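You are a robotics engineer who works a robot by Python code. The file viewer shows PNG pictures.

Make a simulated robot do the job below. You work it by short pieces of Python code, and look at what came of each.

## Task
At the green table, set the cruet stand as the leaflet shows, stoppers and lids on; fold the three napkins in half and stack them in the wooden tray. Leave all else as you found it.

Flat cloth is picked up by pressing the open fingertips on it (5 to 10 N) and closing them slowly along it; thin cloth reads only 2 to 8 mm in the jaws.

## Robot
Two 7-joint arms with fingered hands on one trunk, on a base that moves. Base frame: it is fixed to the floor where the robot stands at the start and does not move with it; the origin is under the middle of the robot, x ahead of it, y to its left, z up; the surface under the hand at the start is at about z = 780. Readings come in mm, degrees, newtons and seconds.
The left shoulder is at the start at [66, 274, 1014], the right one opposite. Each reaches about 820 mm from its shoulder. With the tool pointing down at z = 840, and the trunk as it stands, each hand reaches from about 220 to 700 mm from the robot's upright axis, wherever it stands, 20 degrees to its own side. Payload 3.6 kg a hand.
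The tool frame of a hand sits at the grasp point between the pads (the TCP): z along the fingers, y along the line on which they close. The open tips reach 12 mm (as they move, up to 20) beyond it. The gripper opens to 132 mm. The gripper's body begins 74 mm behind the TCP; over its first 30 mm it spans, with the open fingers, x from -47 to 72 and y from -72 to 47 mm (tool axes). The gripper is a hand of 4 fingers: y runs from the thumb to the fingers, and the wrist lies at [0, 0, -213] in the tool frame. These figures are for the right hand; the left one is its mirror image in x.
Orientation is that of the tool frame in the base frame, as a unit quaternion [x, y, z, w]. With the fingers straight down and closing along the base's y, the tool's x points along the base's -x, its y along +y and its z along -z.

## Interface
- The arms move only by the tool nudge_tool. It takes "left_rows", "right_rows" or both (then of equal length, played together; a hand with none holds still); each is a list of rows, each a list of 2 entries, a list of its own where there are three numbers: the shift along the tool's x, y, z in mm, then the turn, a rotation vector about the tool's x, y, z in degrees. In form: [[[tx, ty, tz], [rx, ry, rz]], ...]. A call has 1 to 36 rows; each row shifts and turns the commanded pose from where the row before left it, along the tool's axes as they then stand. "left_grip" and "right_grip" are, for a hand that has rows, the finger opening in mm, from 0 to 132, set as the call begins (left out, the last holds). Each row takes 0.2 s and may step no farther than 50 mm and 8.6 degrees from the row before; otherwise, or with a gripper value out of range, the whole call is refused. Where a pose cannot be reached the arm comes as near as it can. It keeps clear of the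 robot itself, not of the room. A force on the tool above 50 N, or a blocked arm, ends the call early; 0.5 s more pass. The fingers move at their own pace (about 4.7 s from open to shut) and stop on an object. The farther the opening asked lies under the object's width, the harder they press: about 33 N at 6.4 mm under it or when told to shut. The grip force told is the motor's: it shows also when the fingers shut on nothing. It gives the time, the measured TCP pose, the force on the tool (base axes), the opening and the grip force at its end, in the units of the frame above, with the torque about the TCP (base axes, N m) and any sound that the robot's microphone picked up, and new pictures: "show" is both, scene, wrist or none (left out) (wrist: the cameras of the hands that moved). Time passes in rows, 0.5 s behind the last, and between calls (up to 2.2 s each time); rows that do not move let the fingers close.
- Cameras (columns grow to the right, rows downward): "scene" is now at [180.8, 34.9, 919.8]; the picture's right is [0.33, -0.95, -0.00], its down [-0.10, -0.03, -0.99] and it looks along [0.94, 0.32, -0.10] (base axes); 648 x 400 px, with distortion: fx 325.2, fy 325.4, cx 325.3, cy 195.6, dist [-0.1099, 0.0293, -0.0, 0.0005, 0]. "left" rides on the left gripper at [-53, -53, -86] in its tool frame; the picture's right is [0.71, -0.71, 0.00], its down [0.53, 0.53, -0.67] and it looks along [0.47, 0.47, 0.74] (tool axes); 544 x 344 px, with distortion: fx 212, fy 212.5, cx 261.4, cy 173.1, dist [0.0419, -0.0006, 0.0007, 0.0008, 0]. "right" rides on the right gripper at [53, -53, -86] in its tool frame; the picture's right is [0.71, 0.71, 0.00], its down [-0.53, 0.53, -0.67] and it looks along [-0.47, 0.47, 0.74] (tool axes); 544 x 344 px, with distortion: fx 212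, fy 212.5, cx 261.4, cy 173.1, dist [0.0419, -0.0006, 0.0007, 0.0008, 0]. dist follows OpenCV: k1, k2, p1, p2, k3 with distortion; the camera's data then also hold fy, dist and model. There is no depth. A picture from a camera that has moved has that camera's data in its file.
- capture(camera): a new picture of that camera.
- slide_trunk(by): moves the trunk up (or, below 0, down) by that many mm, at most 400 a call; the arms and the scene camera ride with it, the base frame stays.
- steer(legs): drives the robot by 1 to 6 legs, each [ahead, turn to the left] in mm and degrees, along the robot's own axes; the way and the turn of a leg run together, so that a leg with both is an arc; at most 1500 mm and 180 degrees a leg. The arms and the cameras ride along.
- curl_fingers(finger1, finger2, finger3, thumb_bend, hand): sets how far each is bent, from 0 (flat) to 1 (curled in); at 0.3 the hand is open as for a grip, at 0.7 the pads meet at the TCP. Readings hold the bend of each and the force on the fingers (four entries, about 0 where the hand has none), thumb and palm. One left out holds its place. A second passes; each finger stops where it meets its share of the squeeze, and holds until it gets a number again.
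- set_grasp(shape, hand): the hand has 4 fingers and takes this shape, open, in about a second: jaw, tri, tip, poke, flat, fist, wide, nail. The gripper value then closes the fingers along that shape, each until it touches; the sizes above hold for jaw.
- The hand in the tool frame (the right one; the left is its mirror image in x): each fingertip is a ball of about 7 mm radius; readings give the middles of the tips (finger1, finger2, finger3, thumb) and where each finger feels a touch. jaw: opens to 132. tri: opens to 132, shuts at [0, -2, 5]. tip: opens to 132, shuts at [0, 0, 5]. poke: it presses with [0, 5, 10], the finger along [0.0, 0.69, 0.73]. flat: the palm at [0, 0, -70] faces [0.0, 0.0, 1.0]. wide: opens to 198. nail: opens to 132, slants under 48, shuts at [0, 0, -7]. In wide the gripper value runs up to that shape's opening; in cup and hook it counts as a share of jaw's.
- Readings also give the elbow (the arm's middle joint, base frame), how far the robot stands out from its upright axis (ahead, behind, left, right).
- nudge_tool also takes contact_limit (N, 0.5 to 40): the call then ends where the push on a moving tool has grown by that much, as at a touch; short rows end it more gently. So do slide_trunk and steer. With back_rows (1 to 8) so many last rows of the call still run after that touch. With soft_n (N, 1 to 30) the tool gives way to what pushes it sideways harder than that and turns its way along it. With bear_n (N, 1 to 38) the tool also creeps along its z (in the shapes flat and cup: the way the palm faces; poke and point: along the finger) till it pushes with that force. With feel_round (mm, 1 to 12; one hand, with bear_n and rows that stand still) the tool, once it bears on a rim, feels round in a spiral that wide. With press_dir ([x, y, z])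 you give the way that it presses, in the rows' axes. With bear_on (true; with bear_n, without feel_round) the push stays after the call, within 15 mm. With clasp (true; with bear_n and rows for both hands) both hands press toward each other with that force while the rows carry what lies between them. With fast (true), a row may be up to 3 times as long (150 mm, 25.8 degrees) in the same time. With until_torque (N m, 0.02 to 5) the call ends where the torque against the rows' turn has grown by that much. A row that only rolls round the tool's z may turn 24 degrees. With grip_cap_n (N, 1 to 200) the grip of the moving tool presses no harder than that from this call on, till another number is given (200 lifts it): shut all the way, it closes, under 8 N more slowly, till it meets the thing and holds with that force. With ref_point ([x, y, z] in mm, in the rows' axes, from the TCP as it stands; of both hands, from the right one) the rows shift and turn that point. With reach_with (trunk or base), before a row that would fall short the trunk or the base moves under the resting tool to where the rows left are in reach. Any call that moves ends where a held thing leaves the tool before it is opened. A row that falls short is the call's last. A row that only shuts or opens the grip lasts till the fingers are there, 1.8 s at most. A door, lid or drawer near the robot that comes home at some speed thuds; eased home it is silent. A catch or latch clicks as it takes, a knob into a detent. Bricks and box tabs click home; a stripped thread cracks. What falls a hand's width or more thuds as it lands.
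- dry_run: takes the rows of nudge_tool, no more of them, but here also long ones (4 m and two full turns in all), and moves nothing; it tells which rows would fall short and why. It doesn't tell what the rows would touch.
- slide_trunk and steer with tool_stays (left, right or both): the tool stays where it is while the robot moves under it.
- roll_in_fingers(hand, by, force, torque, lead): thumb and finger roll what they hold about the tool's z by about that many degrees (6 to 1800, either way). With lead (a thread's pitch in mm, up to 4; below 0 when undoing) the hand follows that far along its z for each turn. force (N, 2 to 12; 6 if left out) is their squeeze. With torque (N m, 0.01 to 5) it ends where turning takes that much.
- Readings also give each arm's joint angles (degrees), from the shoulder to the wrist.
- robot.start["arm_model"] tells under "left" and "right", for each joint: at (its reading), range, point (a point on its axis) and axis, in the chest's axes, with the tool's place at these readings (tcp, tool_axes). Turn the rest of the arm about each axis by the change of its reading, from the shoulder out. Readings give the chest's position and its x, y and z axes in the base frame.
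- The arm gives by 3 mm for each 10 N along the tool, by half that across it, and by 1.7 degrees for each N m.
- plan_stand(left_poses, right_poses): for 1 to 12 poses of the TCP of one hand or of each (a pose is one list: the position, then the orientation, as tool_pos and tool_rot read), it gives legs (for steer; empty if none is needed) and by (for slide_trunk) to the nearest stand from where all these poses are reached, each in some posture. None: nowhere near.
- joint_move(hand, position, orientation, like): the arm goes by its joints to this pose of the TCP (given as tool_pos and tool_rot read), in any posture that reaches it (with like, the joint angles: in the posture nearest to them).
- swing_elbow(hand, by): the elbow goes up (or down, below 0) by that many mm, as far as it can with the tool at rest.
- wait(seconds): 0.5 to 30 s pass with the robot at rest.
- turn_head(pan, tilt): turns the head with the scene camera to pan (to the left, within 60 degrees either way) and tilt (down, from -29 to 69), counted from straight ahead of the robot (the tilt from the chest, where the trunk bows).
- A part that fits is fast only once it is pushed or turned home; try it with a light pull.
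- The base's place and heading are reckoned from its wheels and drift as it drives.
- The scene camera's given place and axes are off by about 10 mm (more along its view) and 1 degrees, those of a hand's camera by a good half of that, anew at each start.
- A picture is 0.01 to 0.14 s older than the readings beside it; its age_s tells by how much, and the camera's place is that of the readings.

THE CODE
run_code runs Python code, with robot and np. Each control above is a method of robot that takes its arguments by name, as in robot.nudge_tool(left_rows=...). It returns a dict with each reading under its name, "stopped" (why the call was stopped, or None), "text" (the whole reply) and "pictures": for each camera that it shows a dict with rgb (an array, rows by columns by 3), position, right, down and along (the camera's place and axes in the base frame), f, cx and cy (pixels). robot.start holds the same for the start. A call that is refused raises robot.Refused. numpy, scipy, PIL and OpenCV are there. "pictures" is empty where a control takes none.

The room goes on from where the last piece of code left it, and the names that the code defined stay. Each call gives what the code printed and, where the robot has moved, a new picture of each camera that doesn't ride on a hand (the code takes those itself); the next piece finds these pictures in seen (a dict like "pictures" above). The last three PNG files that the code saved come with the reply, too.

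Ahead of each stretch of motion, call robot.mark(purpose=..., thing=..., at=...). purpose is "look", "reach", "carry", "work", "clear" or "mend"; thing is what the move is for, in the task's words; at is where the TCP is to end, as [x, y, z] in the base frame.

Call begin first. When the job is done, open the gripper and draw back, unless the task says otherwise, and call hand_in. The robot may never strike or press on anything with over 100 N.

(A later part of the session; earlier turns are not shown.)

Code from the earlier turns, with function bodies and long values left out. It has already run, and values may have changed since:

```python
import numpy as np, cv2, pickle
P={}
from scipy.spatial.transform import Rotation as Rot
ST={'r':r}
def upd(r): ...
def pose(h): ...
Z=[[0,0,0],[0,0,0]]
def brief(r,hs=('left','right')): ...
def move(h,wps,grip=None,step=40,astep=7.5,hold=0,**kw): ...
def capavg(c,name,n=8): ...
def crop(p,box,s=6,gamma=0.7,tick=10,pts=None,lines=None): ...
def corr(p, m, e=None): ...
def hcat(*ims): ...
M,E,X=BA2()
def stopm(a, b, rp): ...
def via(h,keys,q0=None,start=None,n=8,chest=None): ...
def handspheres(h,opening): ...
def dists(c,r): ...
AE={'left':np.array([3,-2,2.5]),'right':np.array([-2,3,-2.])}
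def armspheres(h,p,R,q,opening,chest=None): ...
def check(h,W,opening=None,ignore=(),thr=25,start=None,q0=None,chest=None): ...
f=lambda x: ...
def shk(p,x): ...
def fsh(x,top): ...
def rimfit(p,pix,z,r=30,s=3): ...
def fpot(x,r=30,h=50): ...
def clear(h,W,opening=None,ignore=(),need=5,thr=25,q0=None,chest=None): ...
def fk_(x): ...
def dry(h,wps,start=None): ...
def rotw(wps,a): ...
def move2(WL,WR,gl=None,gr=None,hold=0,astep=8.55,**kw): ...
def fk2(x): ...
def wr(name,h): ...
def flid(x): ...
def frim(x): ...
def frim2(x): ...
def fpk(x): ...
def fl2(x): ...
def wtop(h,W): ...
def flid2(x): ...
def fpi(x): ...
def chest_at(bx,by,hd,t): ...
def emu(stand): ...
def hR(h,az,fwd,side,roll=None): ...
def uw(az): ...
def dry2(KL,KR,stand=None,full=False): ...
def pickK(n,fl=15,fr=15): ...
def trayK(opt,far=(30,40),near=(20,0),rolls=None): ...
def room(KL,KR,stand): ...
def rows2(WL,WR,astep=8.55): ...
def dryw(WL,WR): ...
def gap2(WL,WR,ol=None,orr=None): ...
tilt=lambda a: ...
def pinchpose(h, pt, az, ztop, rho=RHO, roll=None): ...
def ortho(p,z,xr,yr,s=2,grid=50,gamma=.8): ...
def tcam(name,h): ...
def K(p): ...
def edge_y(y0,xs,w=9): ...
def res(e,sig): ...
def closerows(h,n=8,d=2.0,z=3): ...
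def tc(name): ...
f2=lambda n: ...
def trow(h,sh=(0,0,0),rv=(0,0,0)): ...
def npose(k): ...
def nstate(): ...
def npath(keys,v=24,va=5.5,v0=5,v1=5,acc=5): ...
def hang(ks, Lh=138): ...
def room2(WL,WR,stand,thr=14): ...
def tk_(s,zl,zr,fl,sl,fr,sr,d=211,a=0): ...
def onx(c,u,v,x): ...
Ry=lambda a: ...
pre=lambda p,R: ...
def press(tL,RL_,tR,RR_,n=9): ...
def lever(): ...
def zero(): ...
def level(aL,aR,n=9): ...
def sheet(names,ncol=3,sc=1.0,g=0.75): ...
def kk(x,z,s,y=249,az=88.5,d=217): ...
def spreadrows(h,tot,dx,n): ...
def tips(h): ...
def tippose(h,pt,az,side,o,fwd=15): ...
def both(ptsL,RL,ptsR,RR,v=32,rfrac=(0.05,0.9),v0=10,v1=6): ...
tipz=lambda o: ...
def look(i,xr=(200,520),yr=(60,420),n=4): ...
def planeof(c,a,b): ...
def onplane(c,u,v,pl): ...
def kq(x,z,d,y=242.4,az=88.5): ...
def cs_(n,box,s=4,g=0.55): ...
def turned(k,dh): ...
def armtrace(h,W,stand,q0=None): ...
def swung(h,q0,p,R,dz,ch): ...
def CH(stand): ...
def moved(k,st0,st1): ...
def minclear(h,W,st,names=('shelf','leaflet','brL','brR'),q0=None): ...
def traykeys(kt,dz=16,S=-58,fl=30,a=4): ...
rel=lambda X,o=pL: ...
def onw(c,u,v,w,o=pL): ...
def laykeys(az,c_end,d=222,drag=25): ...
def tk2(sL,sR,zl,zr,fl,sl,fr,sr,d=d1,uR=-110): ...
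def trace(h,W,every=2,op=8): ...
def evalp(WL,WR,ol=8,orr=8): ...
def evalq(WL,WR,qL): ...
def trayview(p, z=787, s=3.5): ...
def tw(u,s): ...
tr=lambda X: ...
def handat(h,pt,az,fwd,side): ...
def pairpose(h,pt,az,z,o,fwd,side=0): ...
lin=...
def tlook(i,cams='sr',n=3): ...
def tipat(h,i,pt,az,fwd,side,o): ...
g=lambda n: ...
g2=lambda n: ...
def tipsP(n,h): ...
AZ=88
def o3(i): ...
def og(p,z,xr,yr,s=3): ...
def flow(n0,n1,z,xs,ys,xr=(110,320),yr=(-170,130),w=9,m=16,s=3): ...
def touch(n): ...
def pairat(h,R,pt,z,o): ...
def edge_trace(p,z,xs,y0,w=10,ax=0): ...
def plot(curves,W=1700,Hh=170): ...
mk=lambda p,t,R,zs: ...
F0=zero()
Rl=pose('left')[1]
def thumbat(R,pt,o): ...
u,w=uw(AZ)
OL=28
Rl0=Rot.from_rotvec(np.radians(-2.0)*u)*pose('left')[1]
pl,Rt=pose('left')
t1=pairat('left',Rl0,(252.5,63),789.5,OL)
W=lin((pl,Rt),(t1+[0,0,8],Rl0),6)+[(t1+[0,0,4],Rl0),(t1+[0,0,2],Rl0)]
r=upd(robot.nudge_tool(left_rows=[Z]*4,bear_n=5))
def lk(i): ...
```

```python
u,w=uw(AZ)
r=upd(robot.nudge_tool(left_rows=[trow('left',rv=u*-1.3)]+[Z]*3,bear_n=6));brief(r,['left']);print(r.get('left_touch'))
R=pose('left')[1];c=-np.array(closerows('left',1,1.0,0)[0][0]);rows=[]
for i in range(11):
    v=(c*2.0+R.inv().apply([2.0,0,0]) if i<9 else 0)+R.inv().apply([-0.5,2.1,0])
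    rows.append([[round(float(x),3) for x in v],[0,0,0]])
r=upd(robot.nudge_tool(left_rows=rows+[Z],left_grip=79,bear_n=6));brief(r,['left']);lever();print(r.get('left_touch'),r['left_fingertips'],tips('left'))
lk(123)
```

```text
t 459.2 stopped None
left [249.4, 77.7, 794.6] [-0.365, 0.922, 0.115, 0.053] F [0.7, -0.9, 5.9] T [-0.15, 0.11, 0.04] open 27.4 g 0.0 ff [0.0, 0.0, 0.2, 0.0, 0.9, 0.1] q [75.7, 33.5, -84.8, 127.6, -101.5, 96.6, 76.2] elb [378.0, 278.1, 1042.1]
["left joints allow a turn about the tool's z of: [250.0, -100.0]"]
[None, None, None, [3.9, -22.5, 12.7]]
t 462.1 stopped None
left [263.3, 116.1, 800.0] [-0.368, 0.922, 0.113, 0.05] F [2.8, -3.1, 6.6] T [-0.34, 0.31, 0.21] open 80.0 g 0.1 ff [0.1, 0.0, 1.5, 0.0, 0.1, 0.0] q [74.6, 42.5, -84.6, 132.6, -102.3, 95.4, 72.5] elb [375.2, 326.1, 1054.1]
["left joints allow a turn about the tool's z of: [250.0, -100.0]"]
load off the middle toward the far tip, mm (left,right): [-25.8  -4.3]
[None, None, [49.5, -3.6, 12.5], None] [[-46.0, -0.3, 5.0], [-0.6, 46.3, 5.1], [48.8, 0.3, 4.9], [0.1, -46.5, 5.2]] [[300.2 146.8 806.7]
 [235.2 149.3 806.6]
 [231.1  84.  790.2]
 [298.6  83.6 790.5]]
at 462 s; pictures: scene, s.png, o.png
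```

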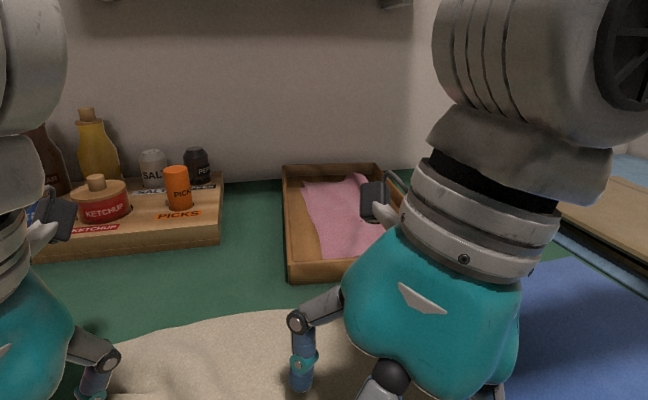

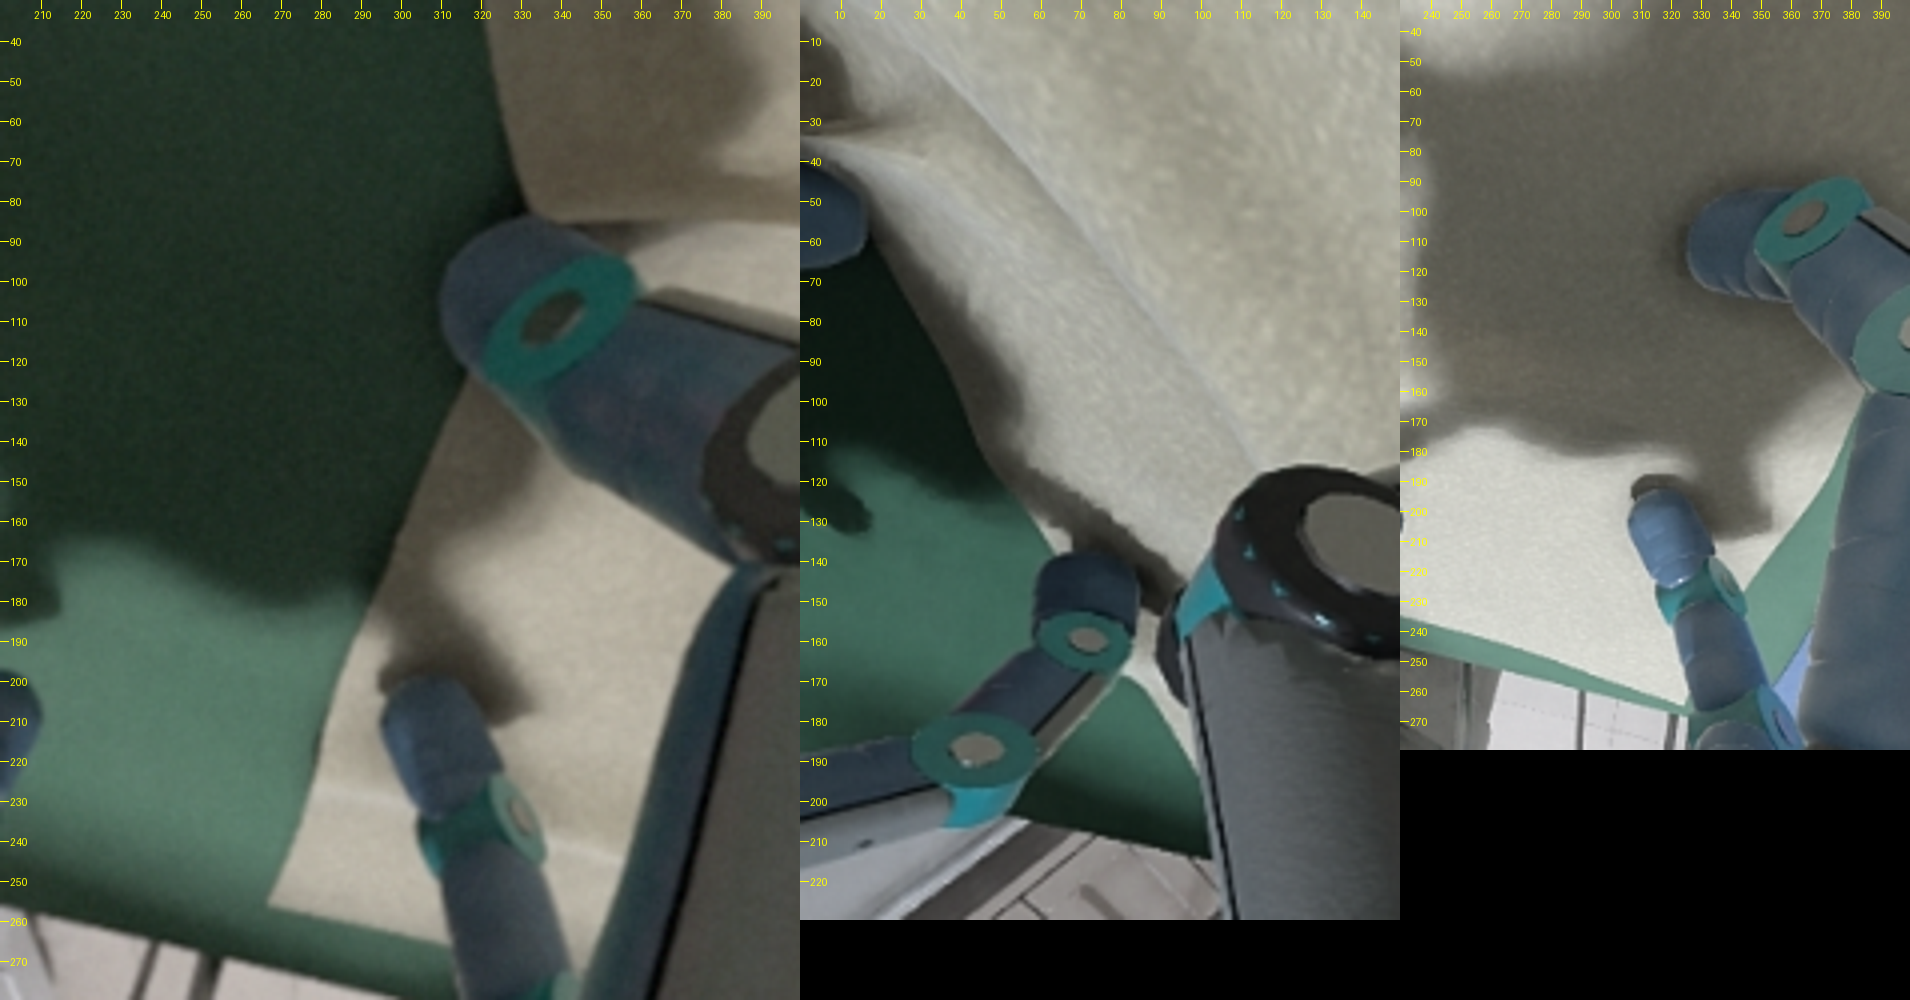

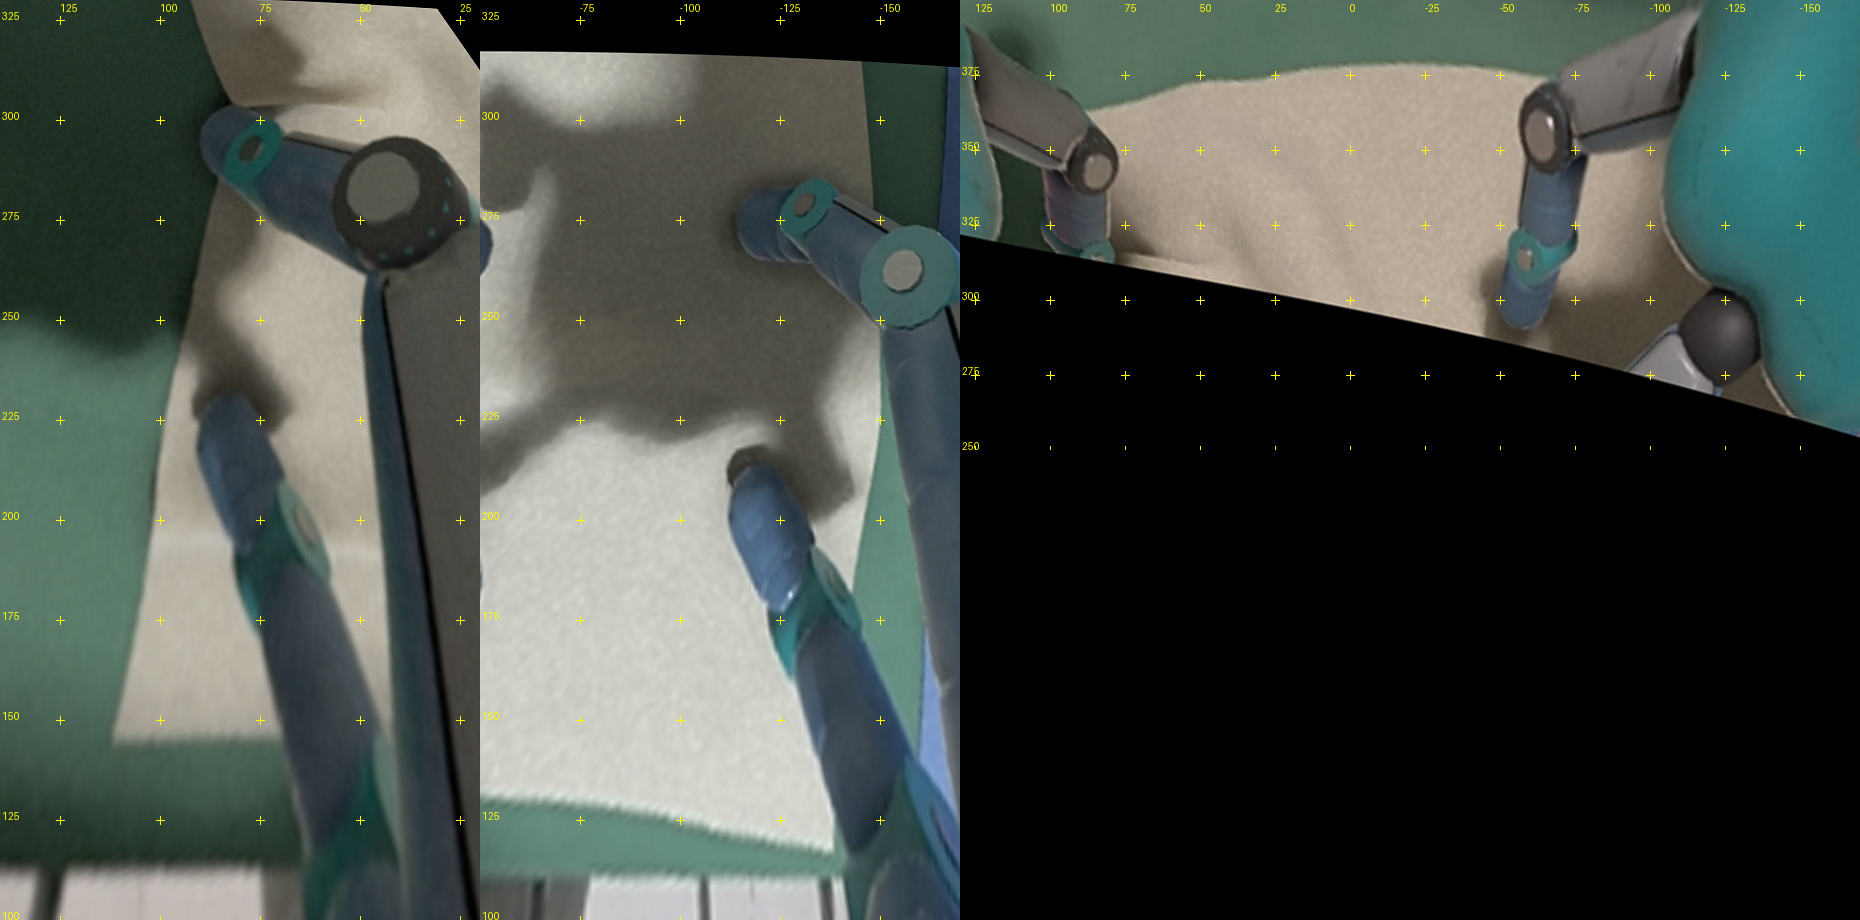

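```python
u,w=uw(AZ);OL=79
pl,Rt=pose('left');Rl0=Rot.from_euler('z',-8,degrees=True)*Rot.from_rotvec(np.radians(1.0)*u)*Rt
t1=pairat('left',Rl0,(266,66),789.7,OL);print(t1,pl)
W=[(pl+[0,0,6],Rt)]+lin((pl+[0,0,9],Rt),(t1+[0,0,9],Rl0),3)+[(t1+[0,0,5],Rl0),(t1+[0,0,2.5],Rl0)]
robot.mark(purpose='reach',thing='white napkin',at=[round(float(v)) for v in t1])
r=move('left',W,astep=8.55);F0['left']=zero()['left']
r=upd(robot.nudge_tool(left_rows=[Z]*5,right_rows=[Z]*5,bear_n=7));brief(r);lever();print(r.get('left_touch'),r.get('right_touch'),tips('left'),tips('right'))
lk(124)
```

```text
[267.95  97.2  799.11] [263.3 116.1 800. ]
t 463.7 stopped None
left [266.8, 98.8, 799.4] [-0.3, 0.945, 0.118, 0.053] F [0.5, 0.2, 1.5] T [-0.09, 0.12, 0.01] open 79.0 g 0.3 ff [0.0, 0.1, 0.2, 0.0, 0.0, 0.1] q [76.2, 38.8, -85.0, 129.6, -101.9, 96.0, 65.2] elb [379.0, 304.9, 1054.0]
["left joints allow a turn about the tool's z of: [240.0, -110.0]"]
t 465.0 stopped None
left [267.2, 99.3, 799.0] [-0.3, 0.946, 0.114, 0.051] F [0.3, -0.1, 9.0] T [-0.33, 0.0, -0.01] open 78.5 g 0.0 ff [0.0, 0.0, 1.1, 0.0, 1.6, 0.1] q [75.9, 39.3, -85.0, 129.8, -102.4, 95.5, 64.9] elb [378.0, 307.9, 1053.8]
right [251.3, -93.4, 802.6] [0.91, -0.395, -0.045, -0.117] F [-1.0, -0.1, 7.6] T [-0.32, -0.03, -0.06] open 78.9 g 0.1 ff [1.6, 2.0, 0.1, 0.1, 0.1, 0.1] q [71.2, 35.7, -77.0, 122.0, 72.6, -74.0, -136.5] elb [204.9, -431.9, 1027.1]
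["left joints allow a turn about the tool's z of: [240.0, -110.0]", "right joints allow a turn about the tool's z of: [330.0, -40.0]"]
load off the middle toward the far tip, mm (left,right): [17.5  4.1]
[None, None, [48.0, -4.2, 12.7], [4.0, -50.1, 12.4]] [[47.5, 4.1, 12.9], [4.5, 47.6, 13.0], None, None] [[308.3 124.9 805.2]
 [244.3 136.7 806.2]
 [232.4  74.3 790.3]
 [297.1  62.5 789.1]] [[ 279.  -122.1  790.7]
 [ 213.7 -120.2  790.4]
 [ 215.2  -56.4  806.5]
 [ 280.5  -59.5  806.9]]
at 465 s; pictures: scene, s.png, o.png
```

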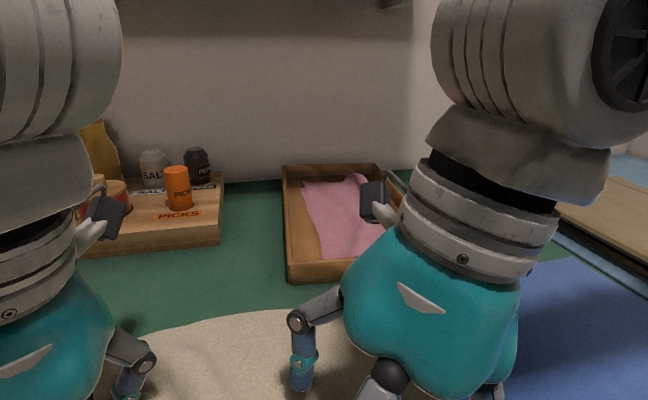

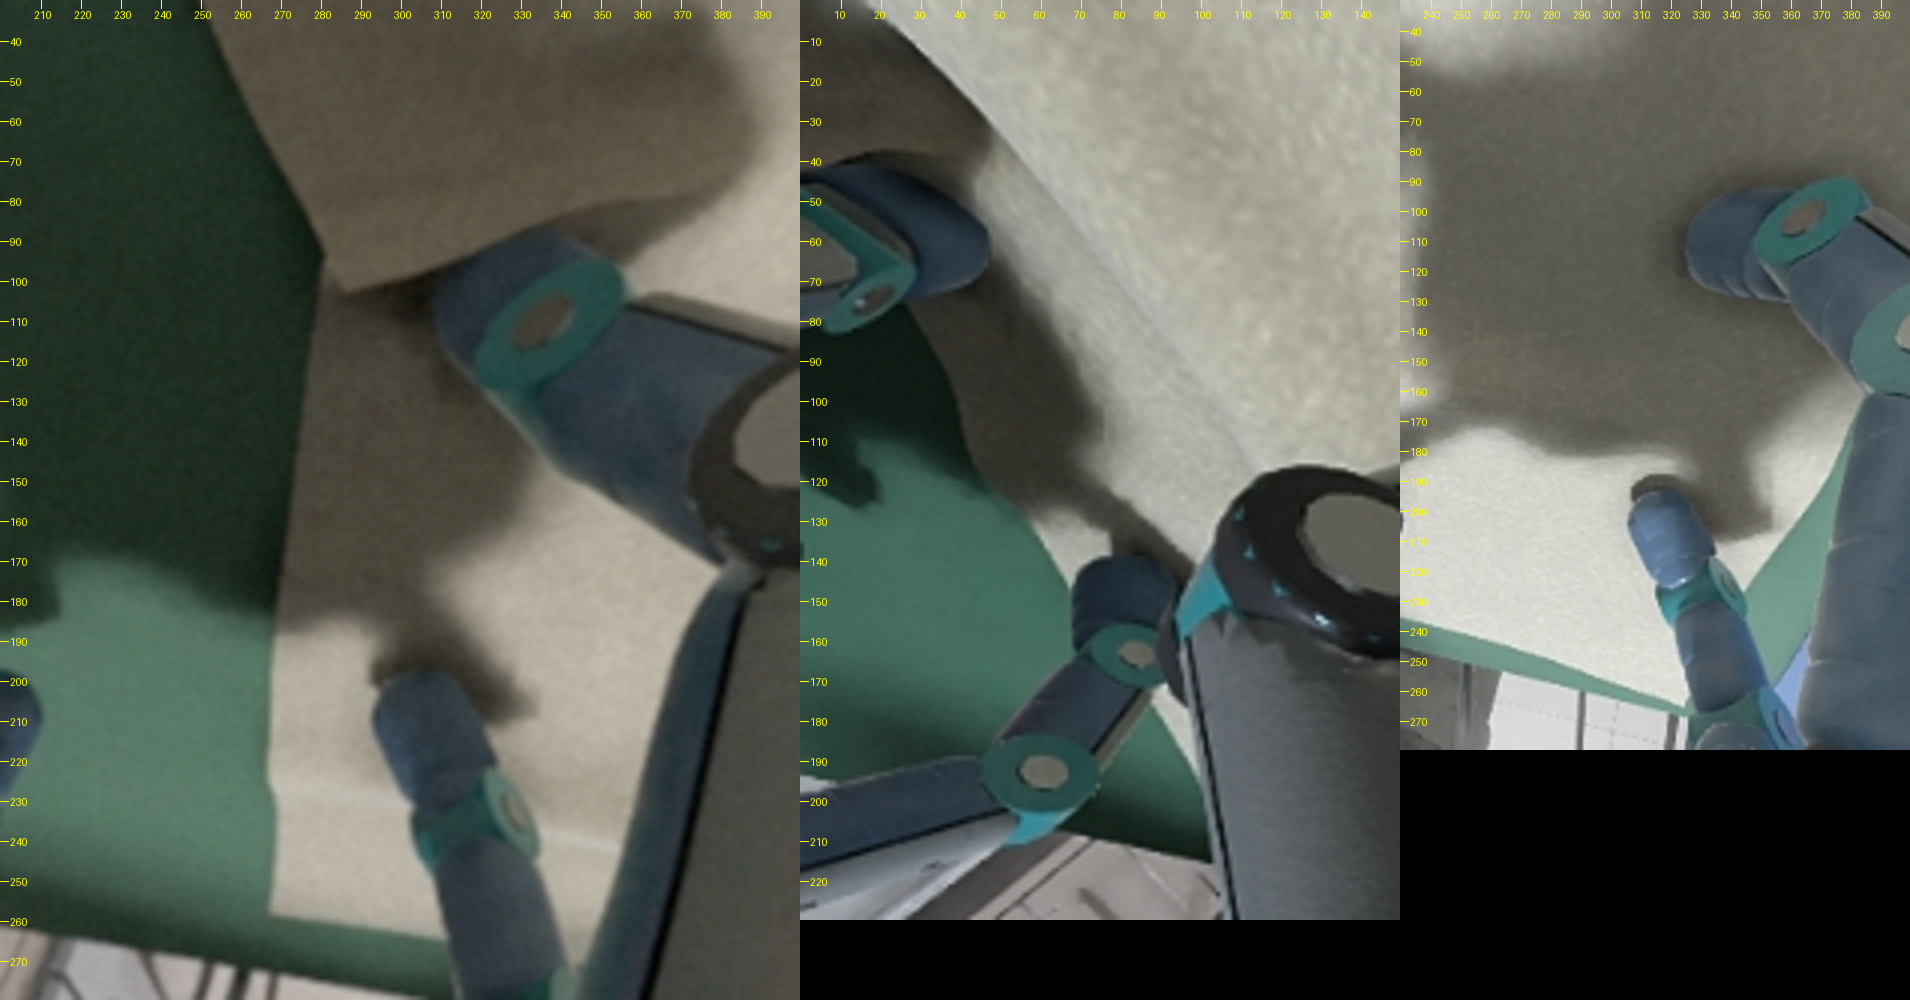

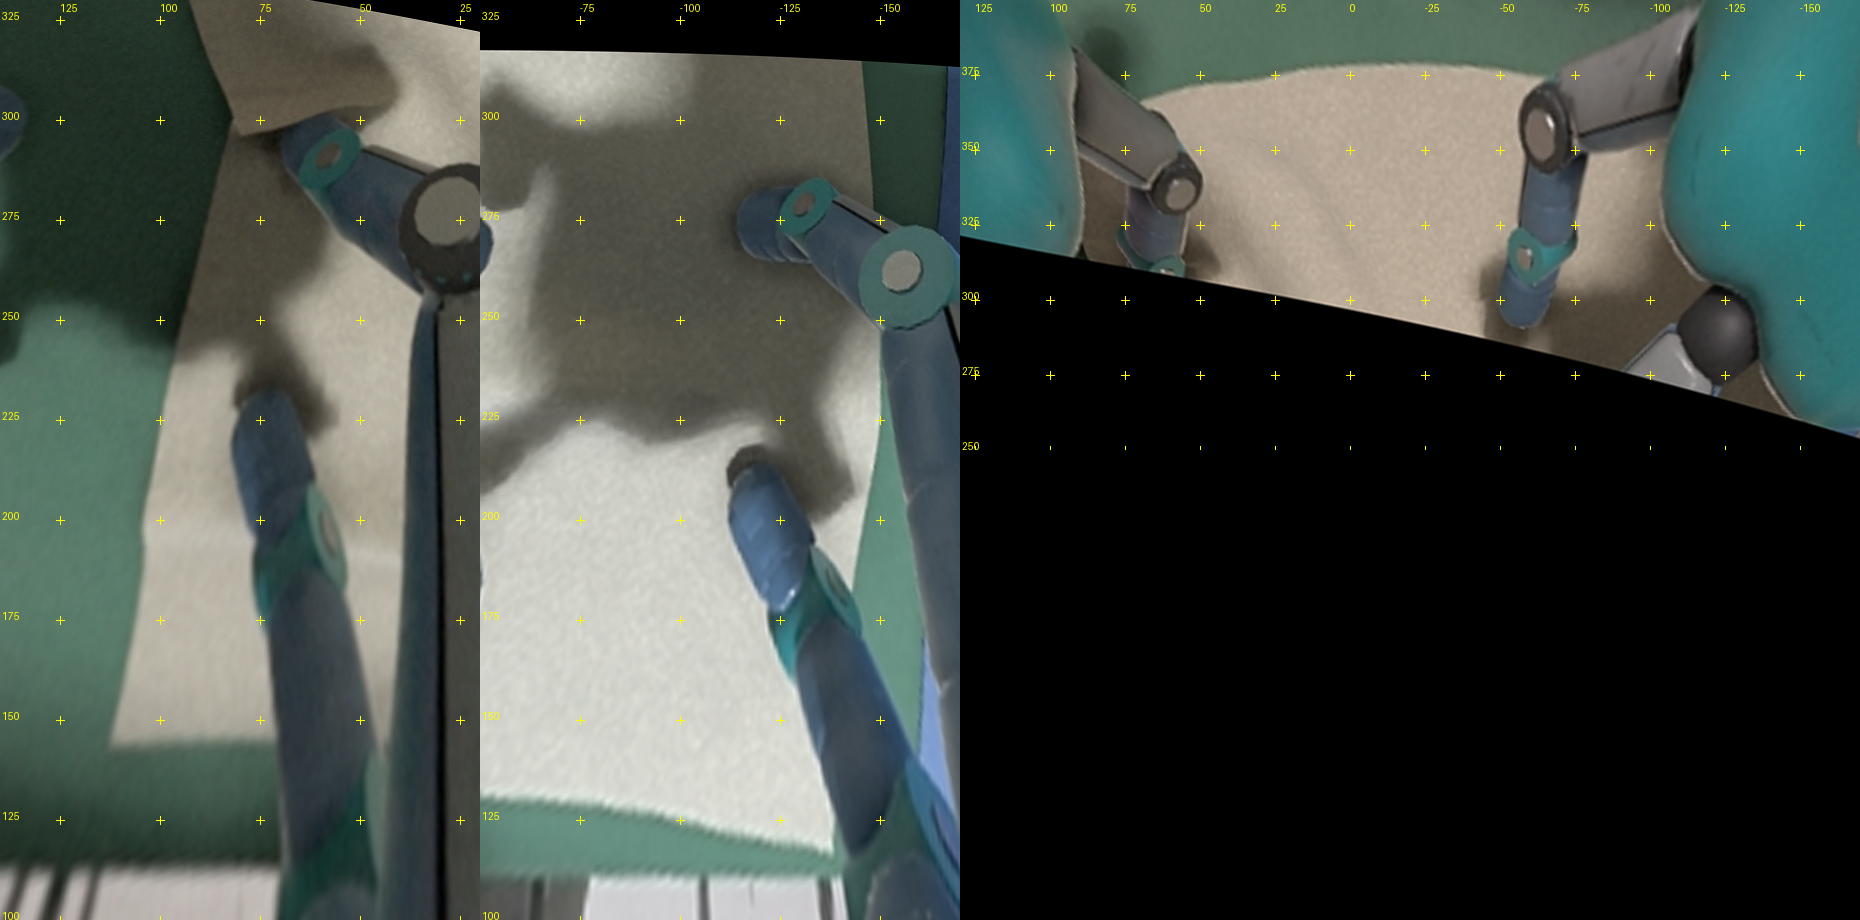

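```python
def shutrows(h,o,tail=5,lead=2.4,d=2.15):
    c=np.array(closerows(h,1,1.0,0)[0][0]);tot=o/2*.7071;ds=[d+lead]
    while sum(ds)<tot-.05:ds.append(min(d,tot-sum(ds)))
    return [[[round(float(x),3) for x in c*a],[0,0,0]] for a in ds]+[Z]*tail
robot.mark(purpose='work',thing='white napkin',at=[262,72,792])
r=upd(robot.nudge_tool(left_rows=shutrows('left',79),right_rows=shutrows('right',79),left_grip=0,right_grip=0,bear_n=7));brief(r);print(r['left_fingertips'],r['right_fingertips'],tips('left'),tips('right'))
lk(125)
```

```text
t 469.1 stopped None
left [262.9, 72.7, 794.2] [-0.3, 0.945, 0.118, 0.053] F [-1.8, 0.6, 6.3] T [-0.12, 0.14, 0.02] open 0.0 g 30.7 ff [0.0, 0.0, 0.0, 0.0, 0.0, 0.0] q [76.5, 33.6, -84.9, 125.2, -101.8, 96.3, 65.9] elb [378.9, 277.9, 1046.0]
right [249.6, -120.1, 797.2] [0.91, -0.394, -0.046, -0.12] F [-1.8, -1.3, 8.1] T [0.0, 0.08, 0.05] open 1.1 g 32.4 ff [0.0, 0.0, 0.0, 0.0, 0.1, 0.0] q [69.5, 40.8, -77.2, 124.0, 72.7, -72.3, -139.8] elb [188.0, -457.1, 1028.2]
["left joints allow a turn about the tool's z of: [240.0, -110.0]", "right joints allow a turn about the tool's z of: [330.0, -40.0]"]
[[-6.2, -0.5, 10.3], [-0.5, 5.1, 10.4], [10.1, -0.4, 4.8], [0.3, -2.6, 2.6]] [[7.2, -0.2, 5.3], [-0.7, 7.9, 5.4], [-6.4, 0.0, 6.4], [0.1, -0.7, 2.2]] [[271.8  77.4 788.7]
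 [264.   78.7 788.7]
 [258.3  67.  791.3]
 [267.5  70.1 794.6]] [[ 250.2 -121.2  791.5]
 [ 238.9 -120.9  791.4]
 [ 240.8 -111.5  792.9]
 [ 245.7 -116.6  795.9]]
at 473 s; pictures: scene, s.png, o.png
```

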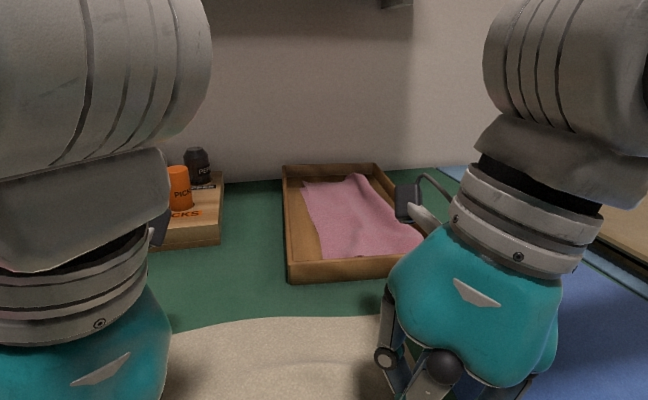

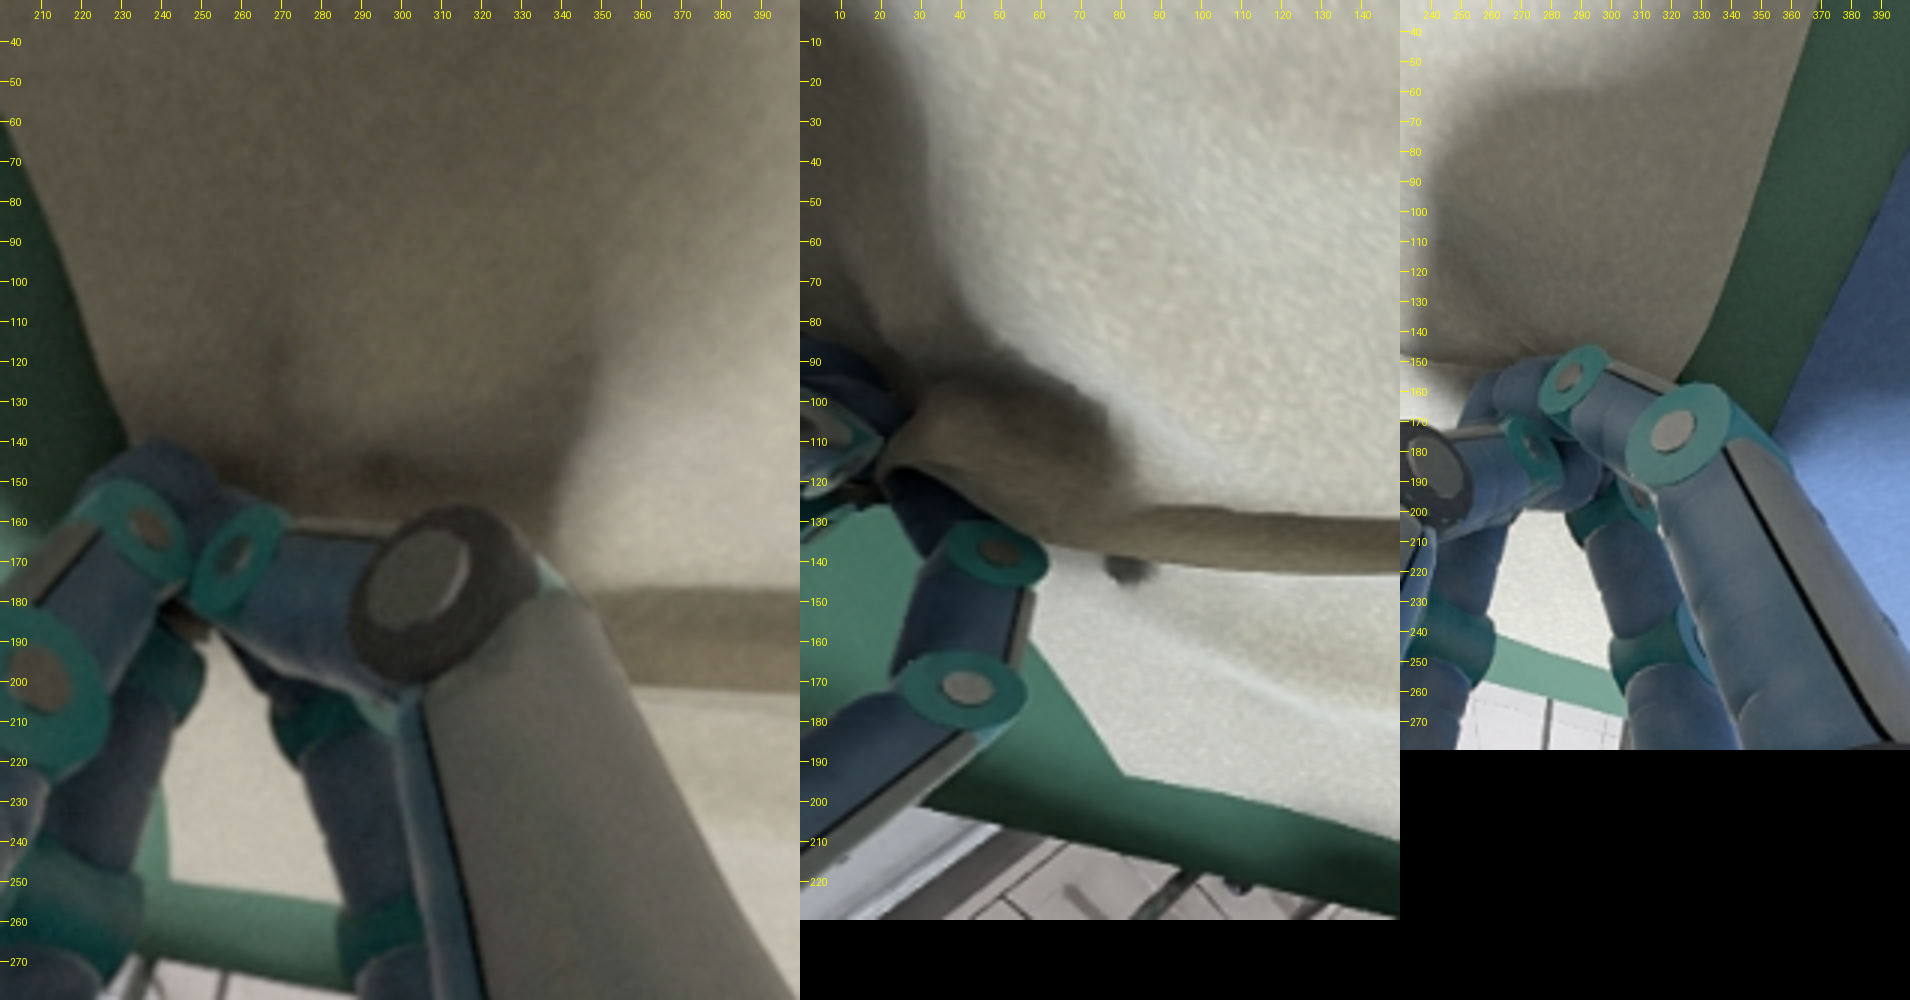

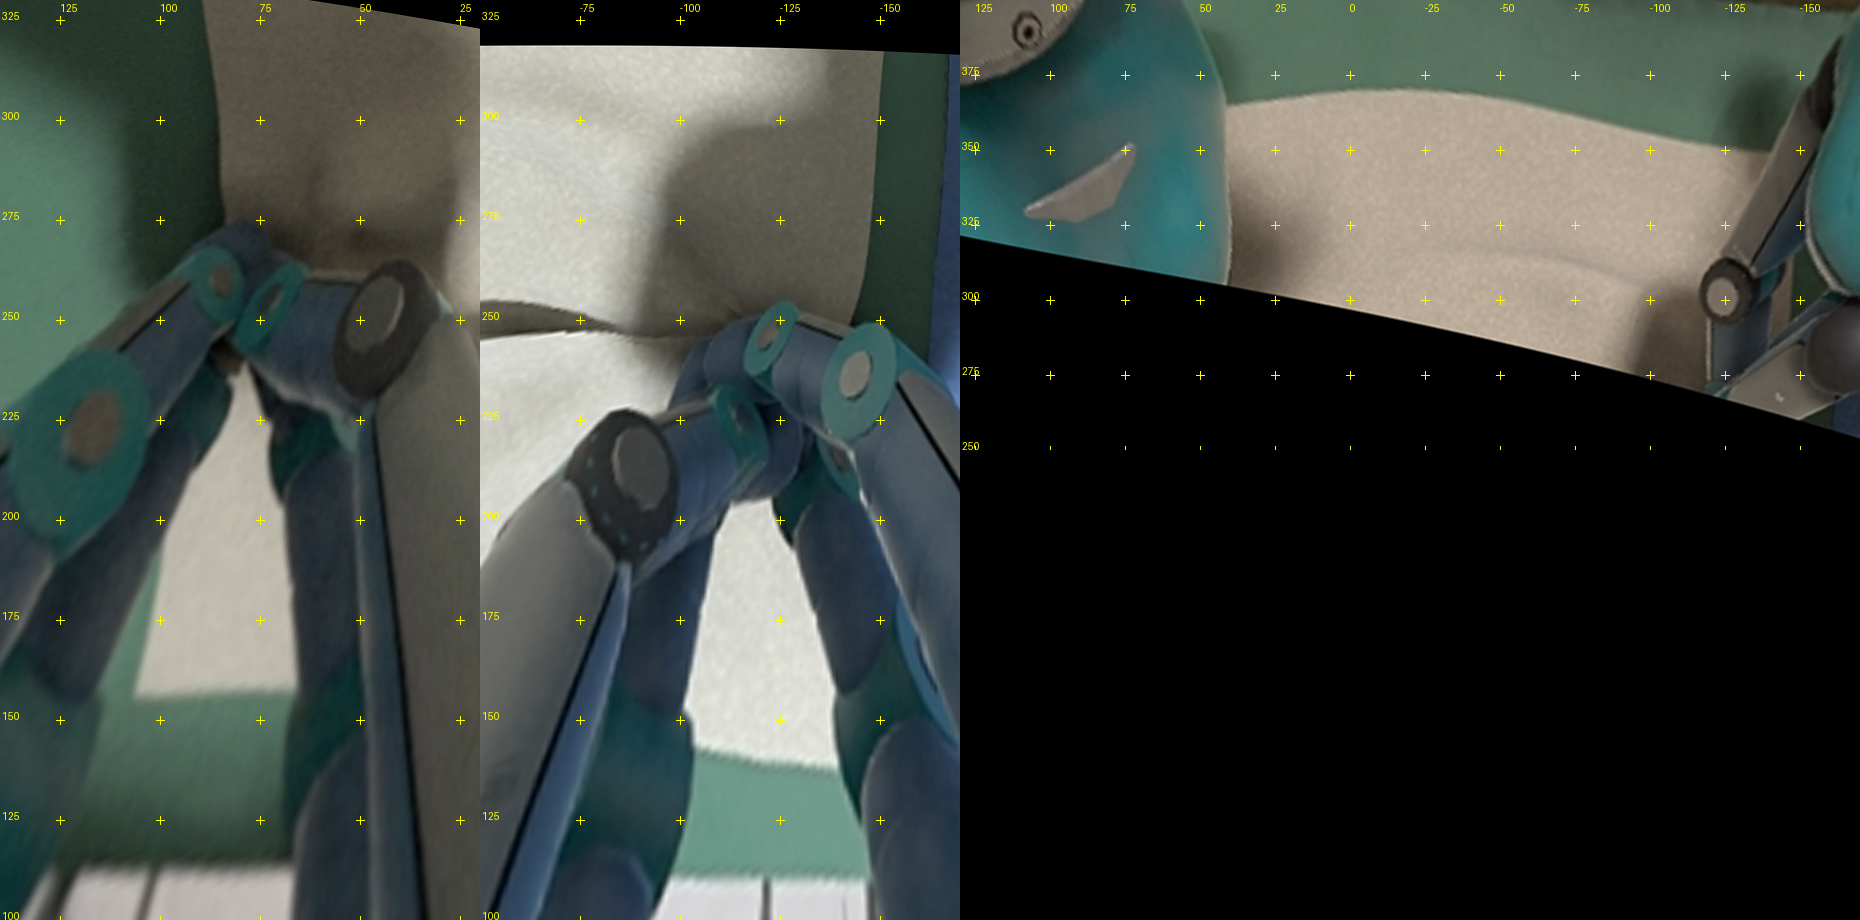

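```python
pl,Rl=pose('left');pr,Rr=pose('right');print(nstate().round(1))
robot.mark(purpose='work',thing='white napkin',at=[275,75,850])
zs=[(3,0),(7,0),(13,0),(21,1),(31,3),(42,6),(52,9)]
r=move2([(pl+[d*.4,z/52*2,z],Rl) for z,d in zs],[(pr+[d*1.6,-z/52*2,z],Rr) for z,d in zs])
look(126,None,n=1);print(nstate().round(1),r['left_fingertips'],r['right_fingertips'])
```

```text
[255.8 -21.2  83.6 190.5 790.9 791.1  14.9  -0.   14.7   1. ]
t 474.9 stopped None
left [268.3, 74.8, 843.8] [-0.3, 0.945, 0.118, 0.053] F [0.9, 0.4, 0.2] T [-0.07, 0.15, 0.05] open 0.0 g 14.5 ff [0.0, 0.1, 0.0, 0.0, 0.0, 0.0] q [81.0, 36.2, -79.3, 128.0, -93.9, 99.3, 66.4] elb [384.0, 282.1, 1076.9]
right [264.9, -122.2, 846.2] [0.91, -0.394, -0.047, -0.121] F [0.1, 0.0, -0.1] T [-0.01, 0.01, 0.02] open 0.0 g 3.8 ff [0.0, 0.0, 0.1, 0.0, 0.1, 0.1] q [74.6, 42.4, -72.4, 123.9, 81.0, -75.0, -140.9] elb [196.0, -458.0, 1059.9]
["left joints allow a turn about the tool's z of: [230.0, -100.0]", "right joints allow a turn about the tool's z of: [320.0, -30.0]"]
[266.1 -21.2  86.6 193.8 840.5 840.1  14.8  -0.9  14.9   0.3] [[-6.6, -0.6, 9.2], [0.9, 6.1, 9.9], [12.3, -0.6, 5.8], [0.8, -3.3, 2.6]] [[7.2, -0.2, 5.3], [-0.4, 12.8, 9.5], [-6.4, 0.0, 6.4], [0.2, 7.2, -2.5]]
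at 476 s; pictures: scene, h.png, s.png
```

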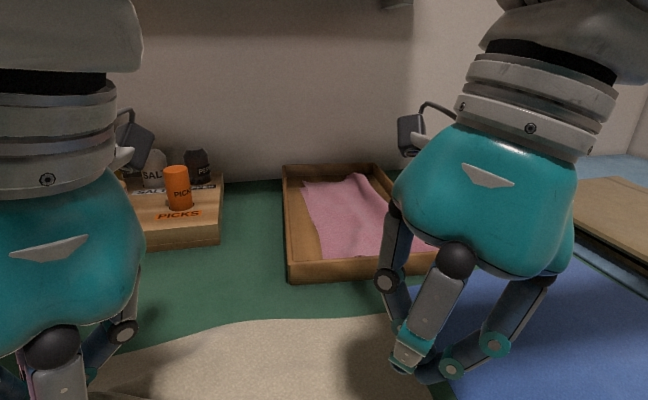

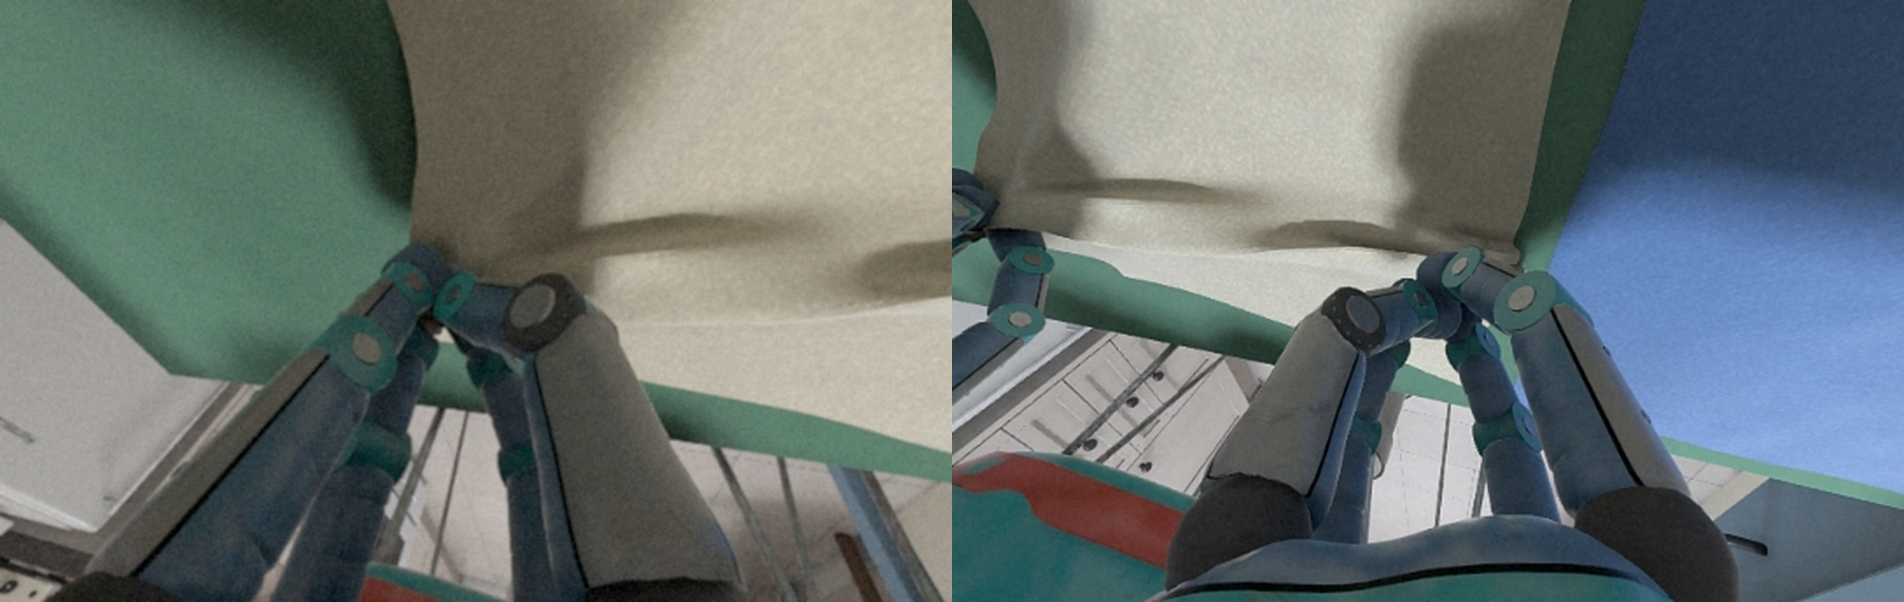

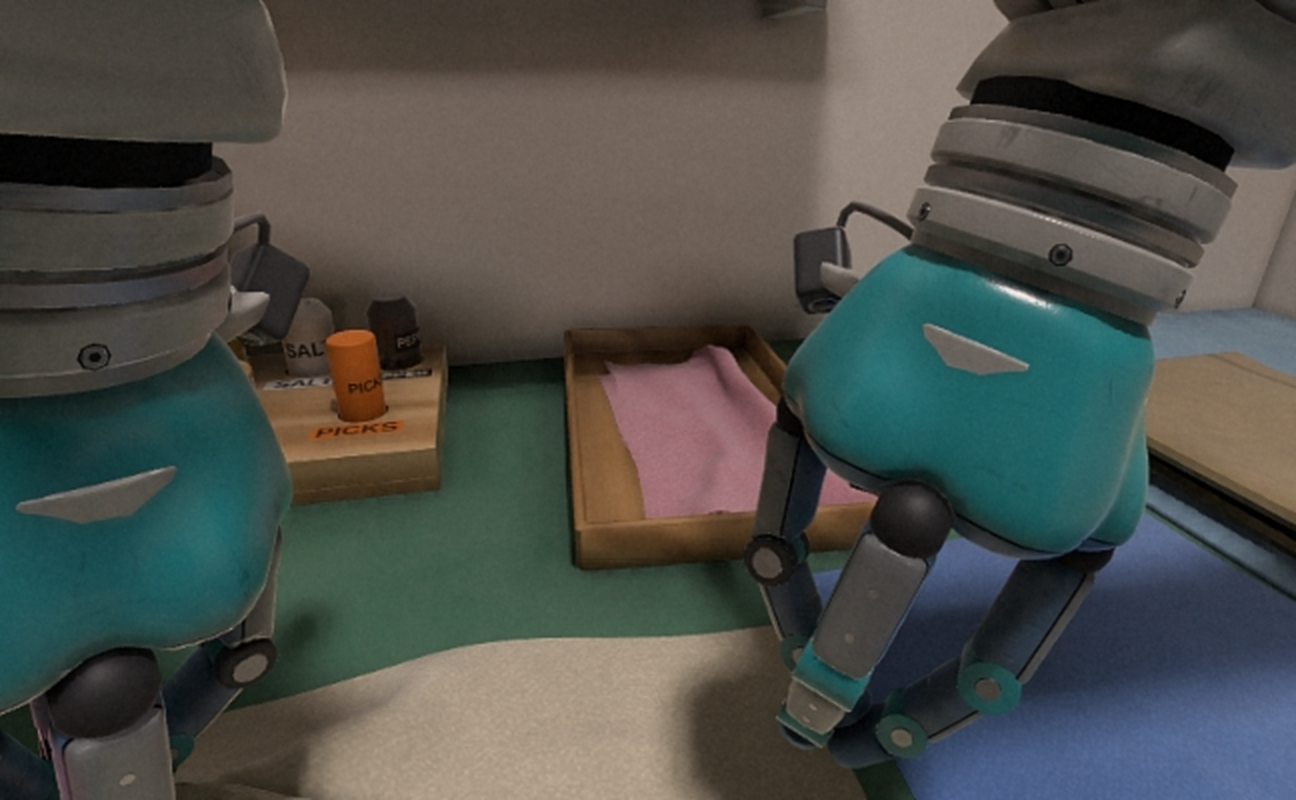

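```python
look(126,None,n=3)
hcat(crop(P['r126'],(170,60,400,260),5,gamma=.7),crop(P['l126'],(380,60,544,260),5,gamma=.9)).save('s.png')
hcat(ortho(tc('r126'),783.5,(120,350),(-175,130),3.2,grid=25),ortho(tc('l126'),781,(120,350),(-175,130),3.2,grid=25)).save('o.png')
ortho(corr(P['s126'],M['scene'],E['s53']),781,(250,400),(-170,130),4,grid=25).save('h.png');print(tc('r126')['position'],tc('l126')['position'])
```

```text
[ 336.94 -140.62  932.5 ] [337.57  35.48 919.89]
at 481 s; pictures: s.png, o.png, h.png
```

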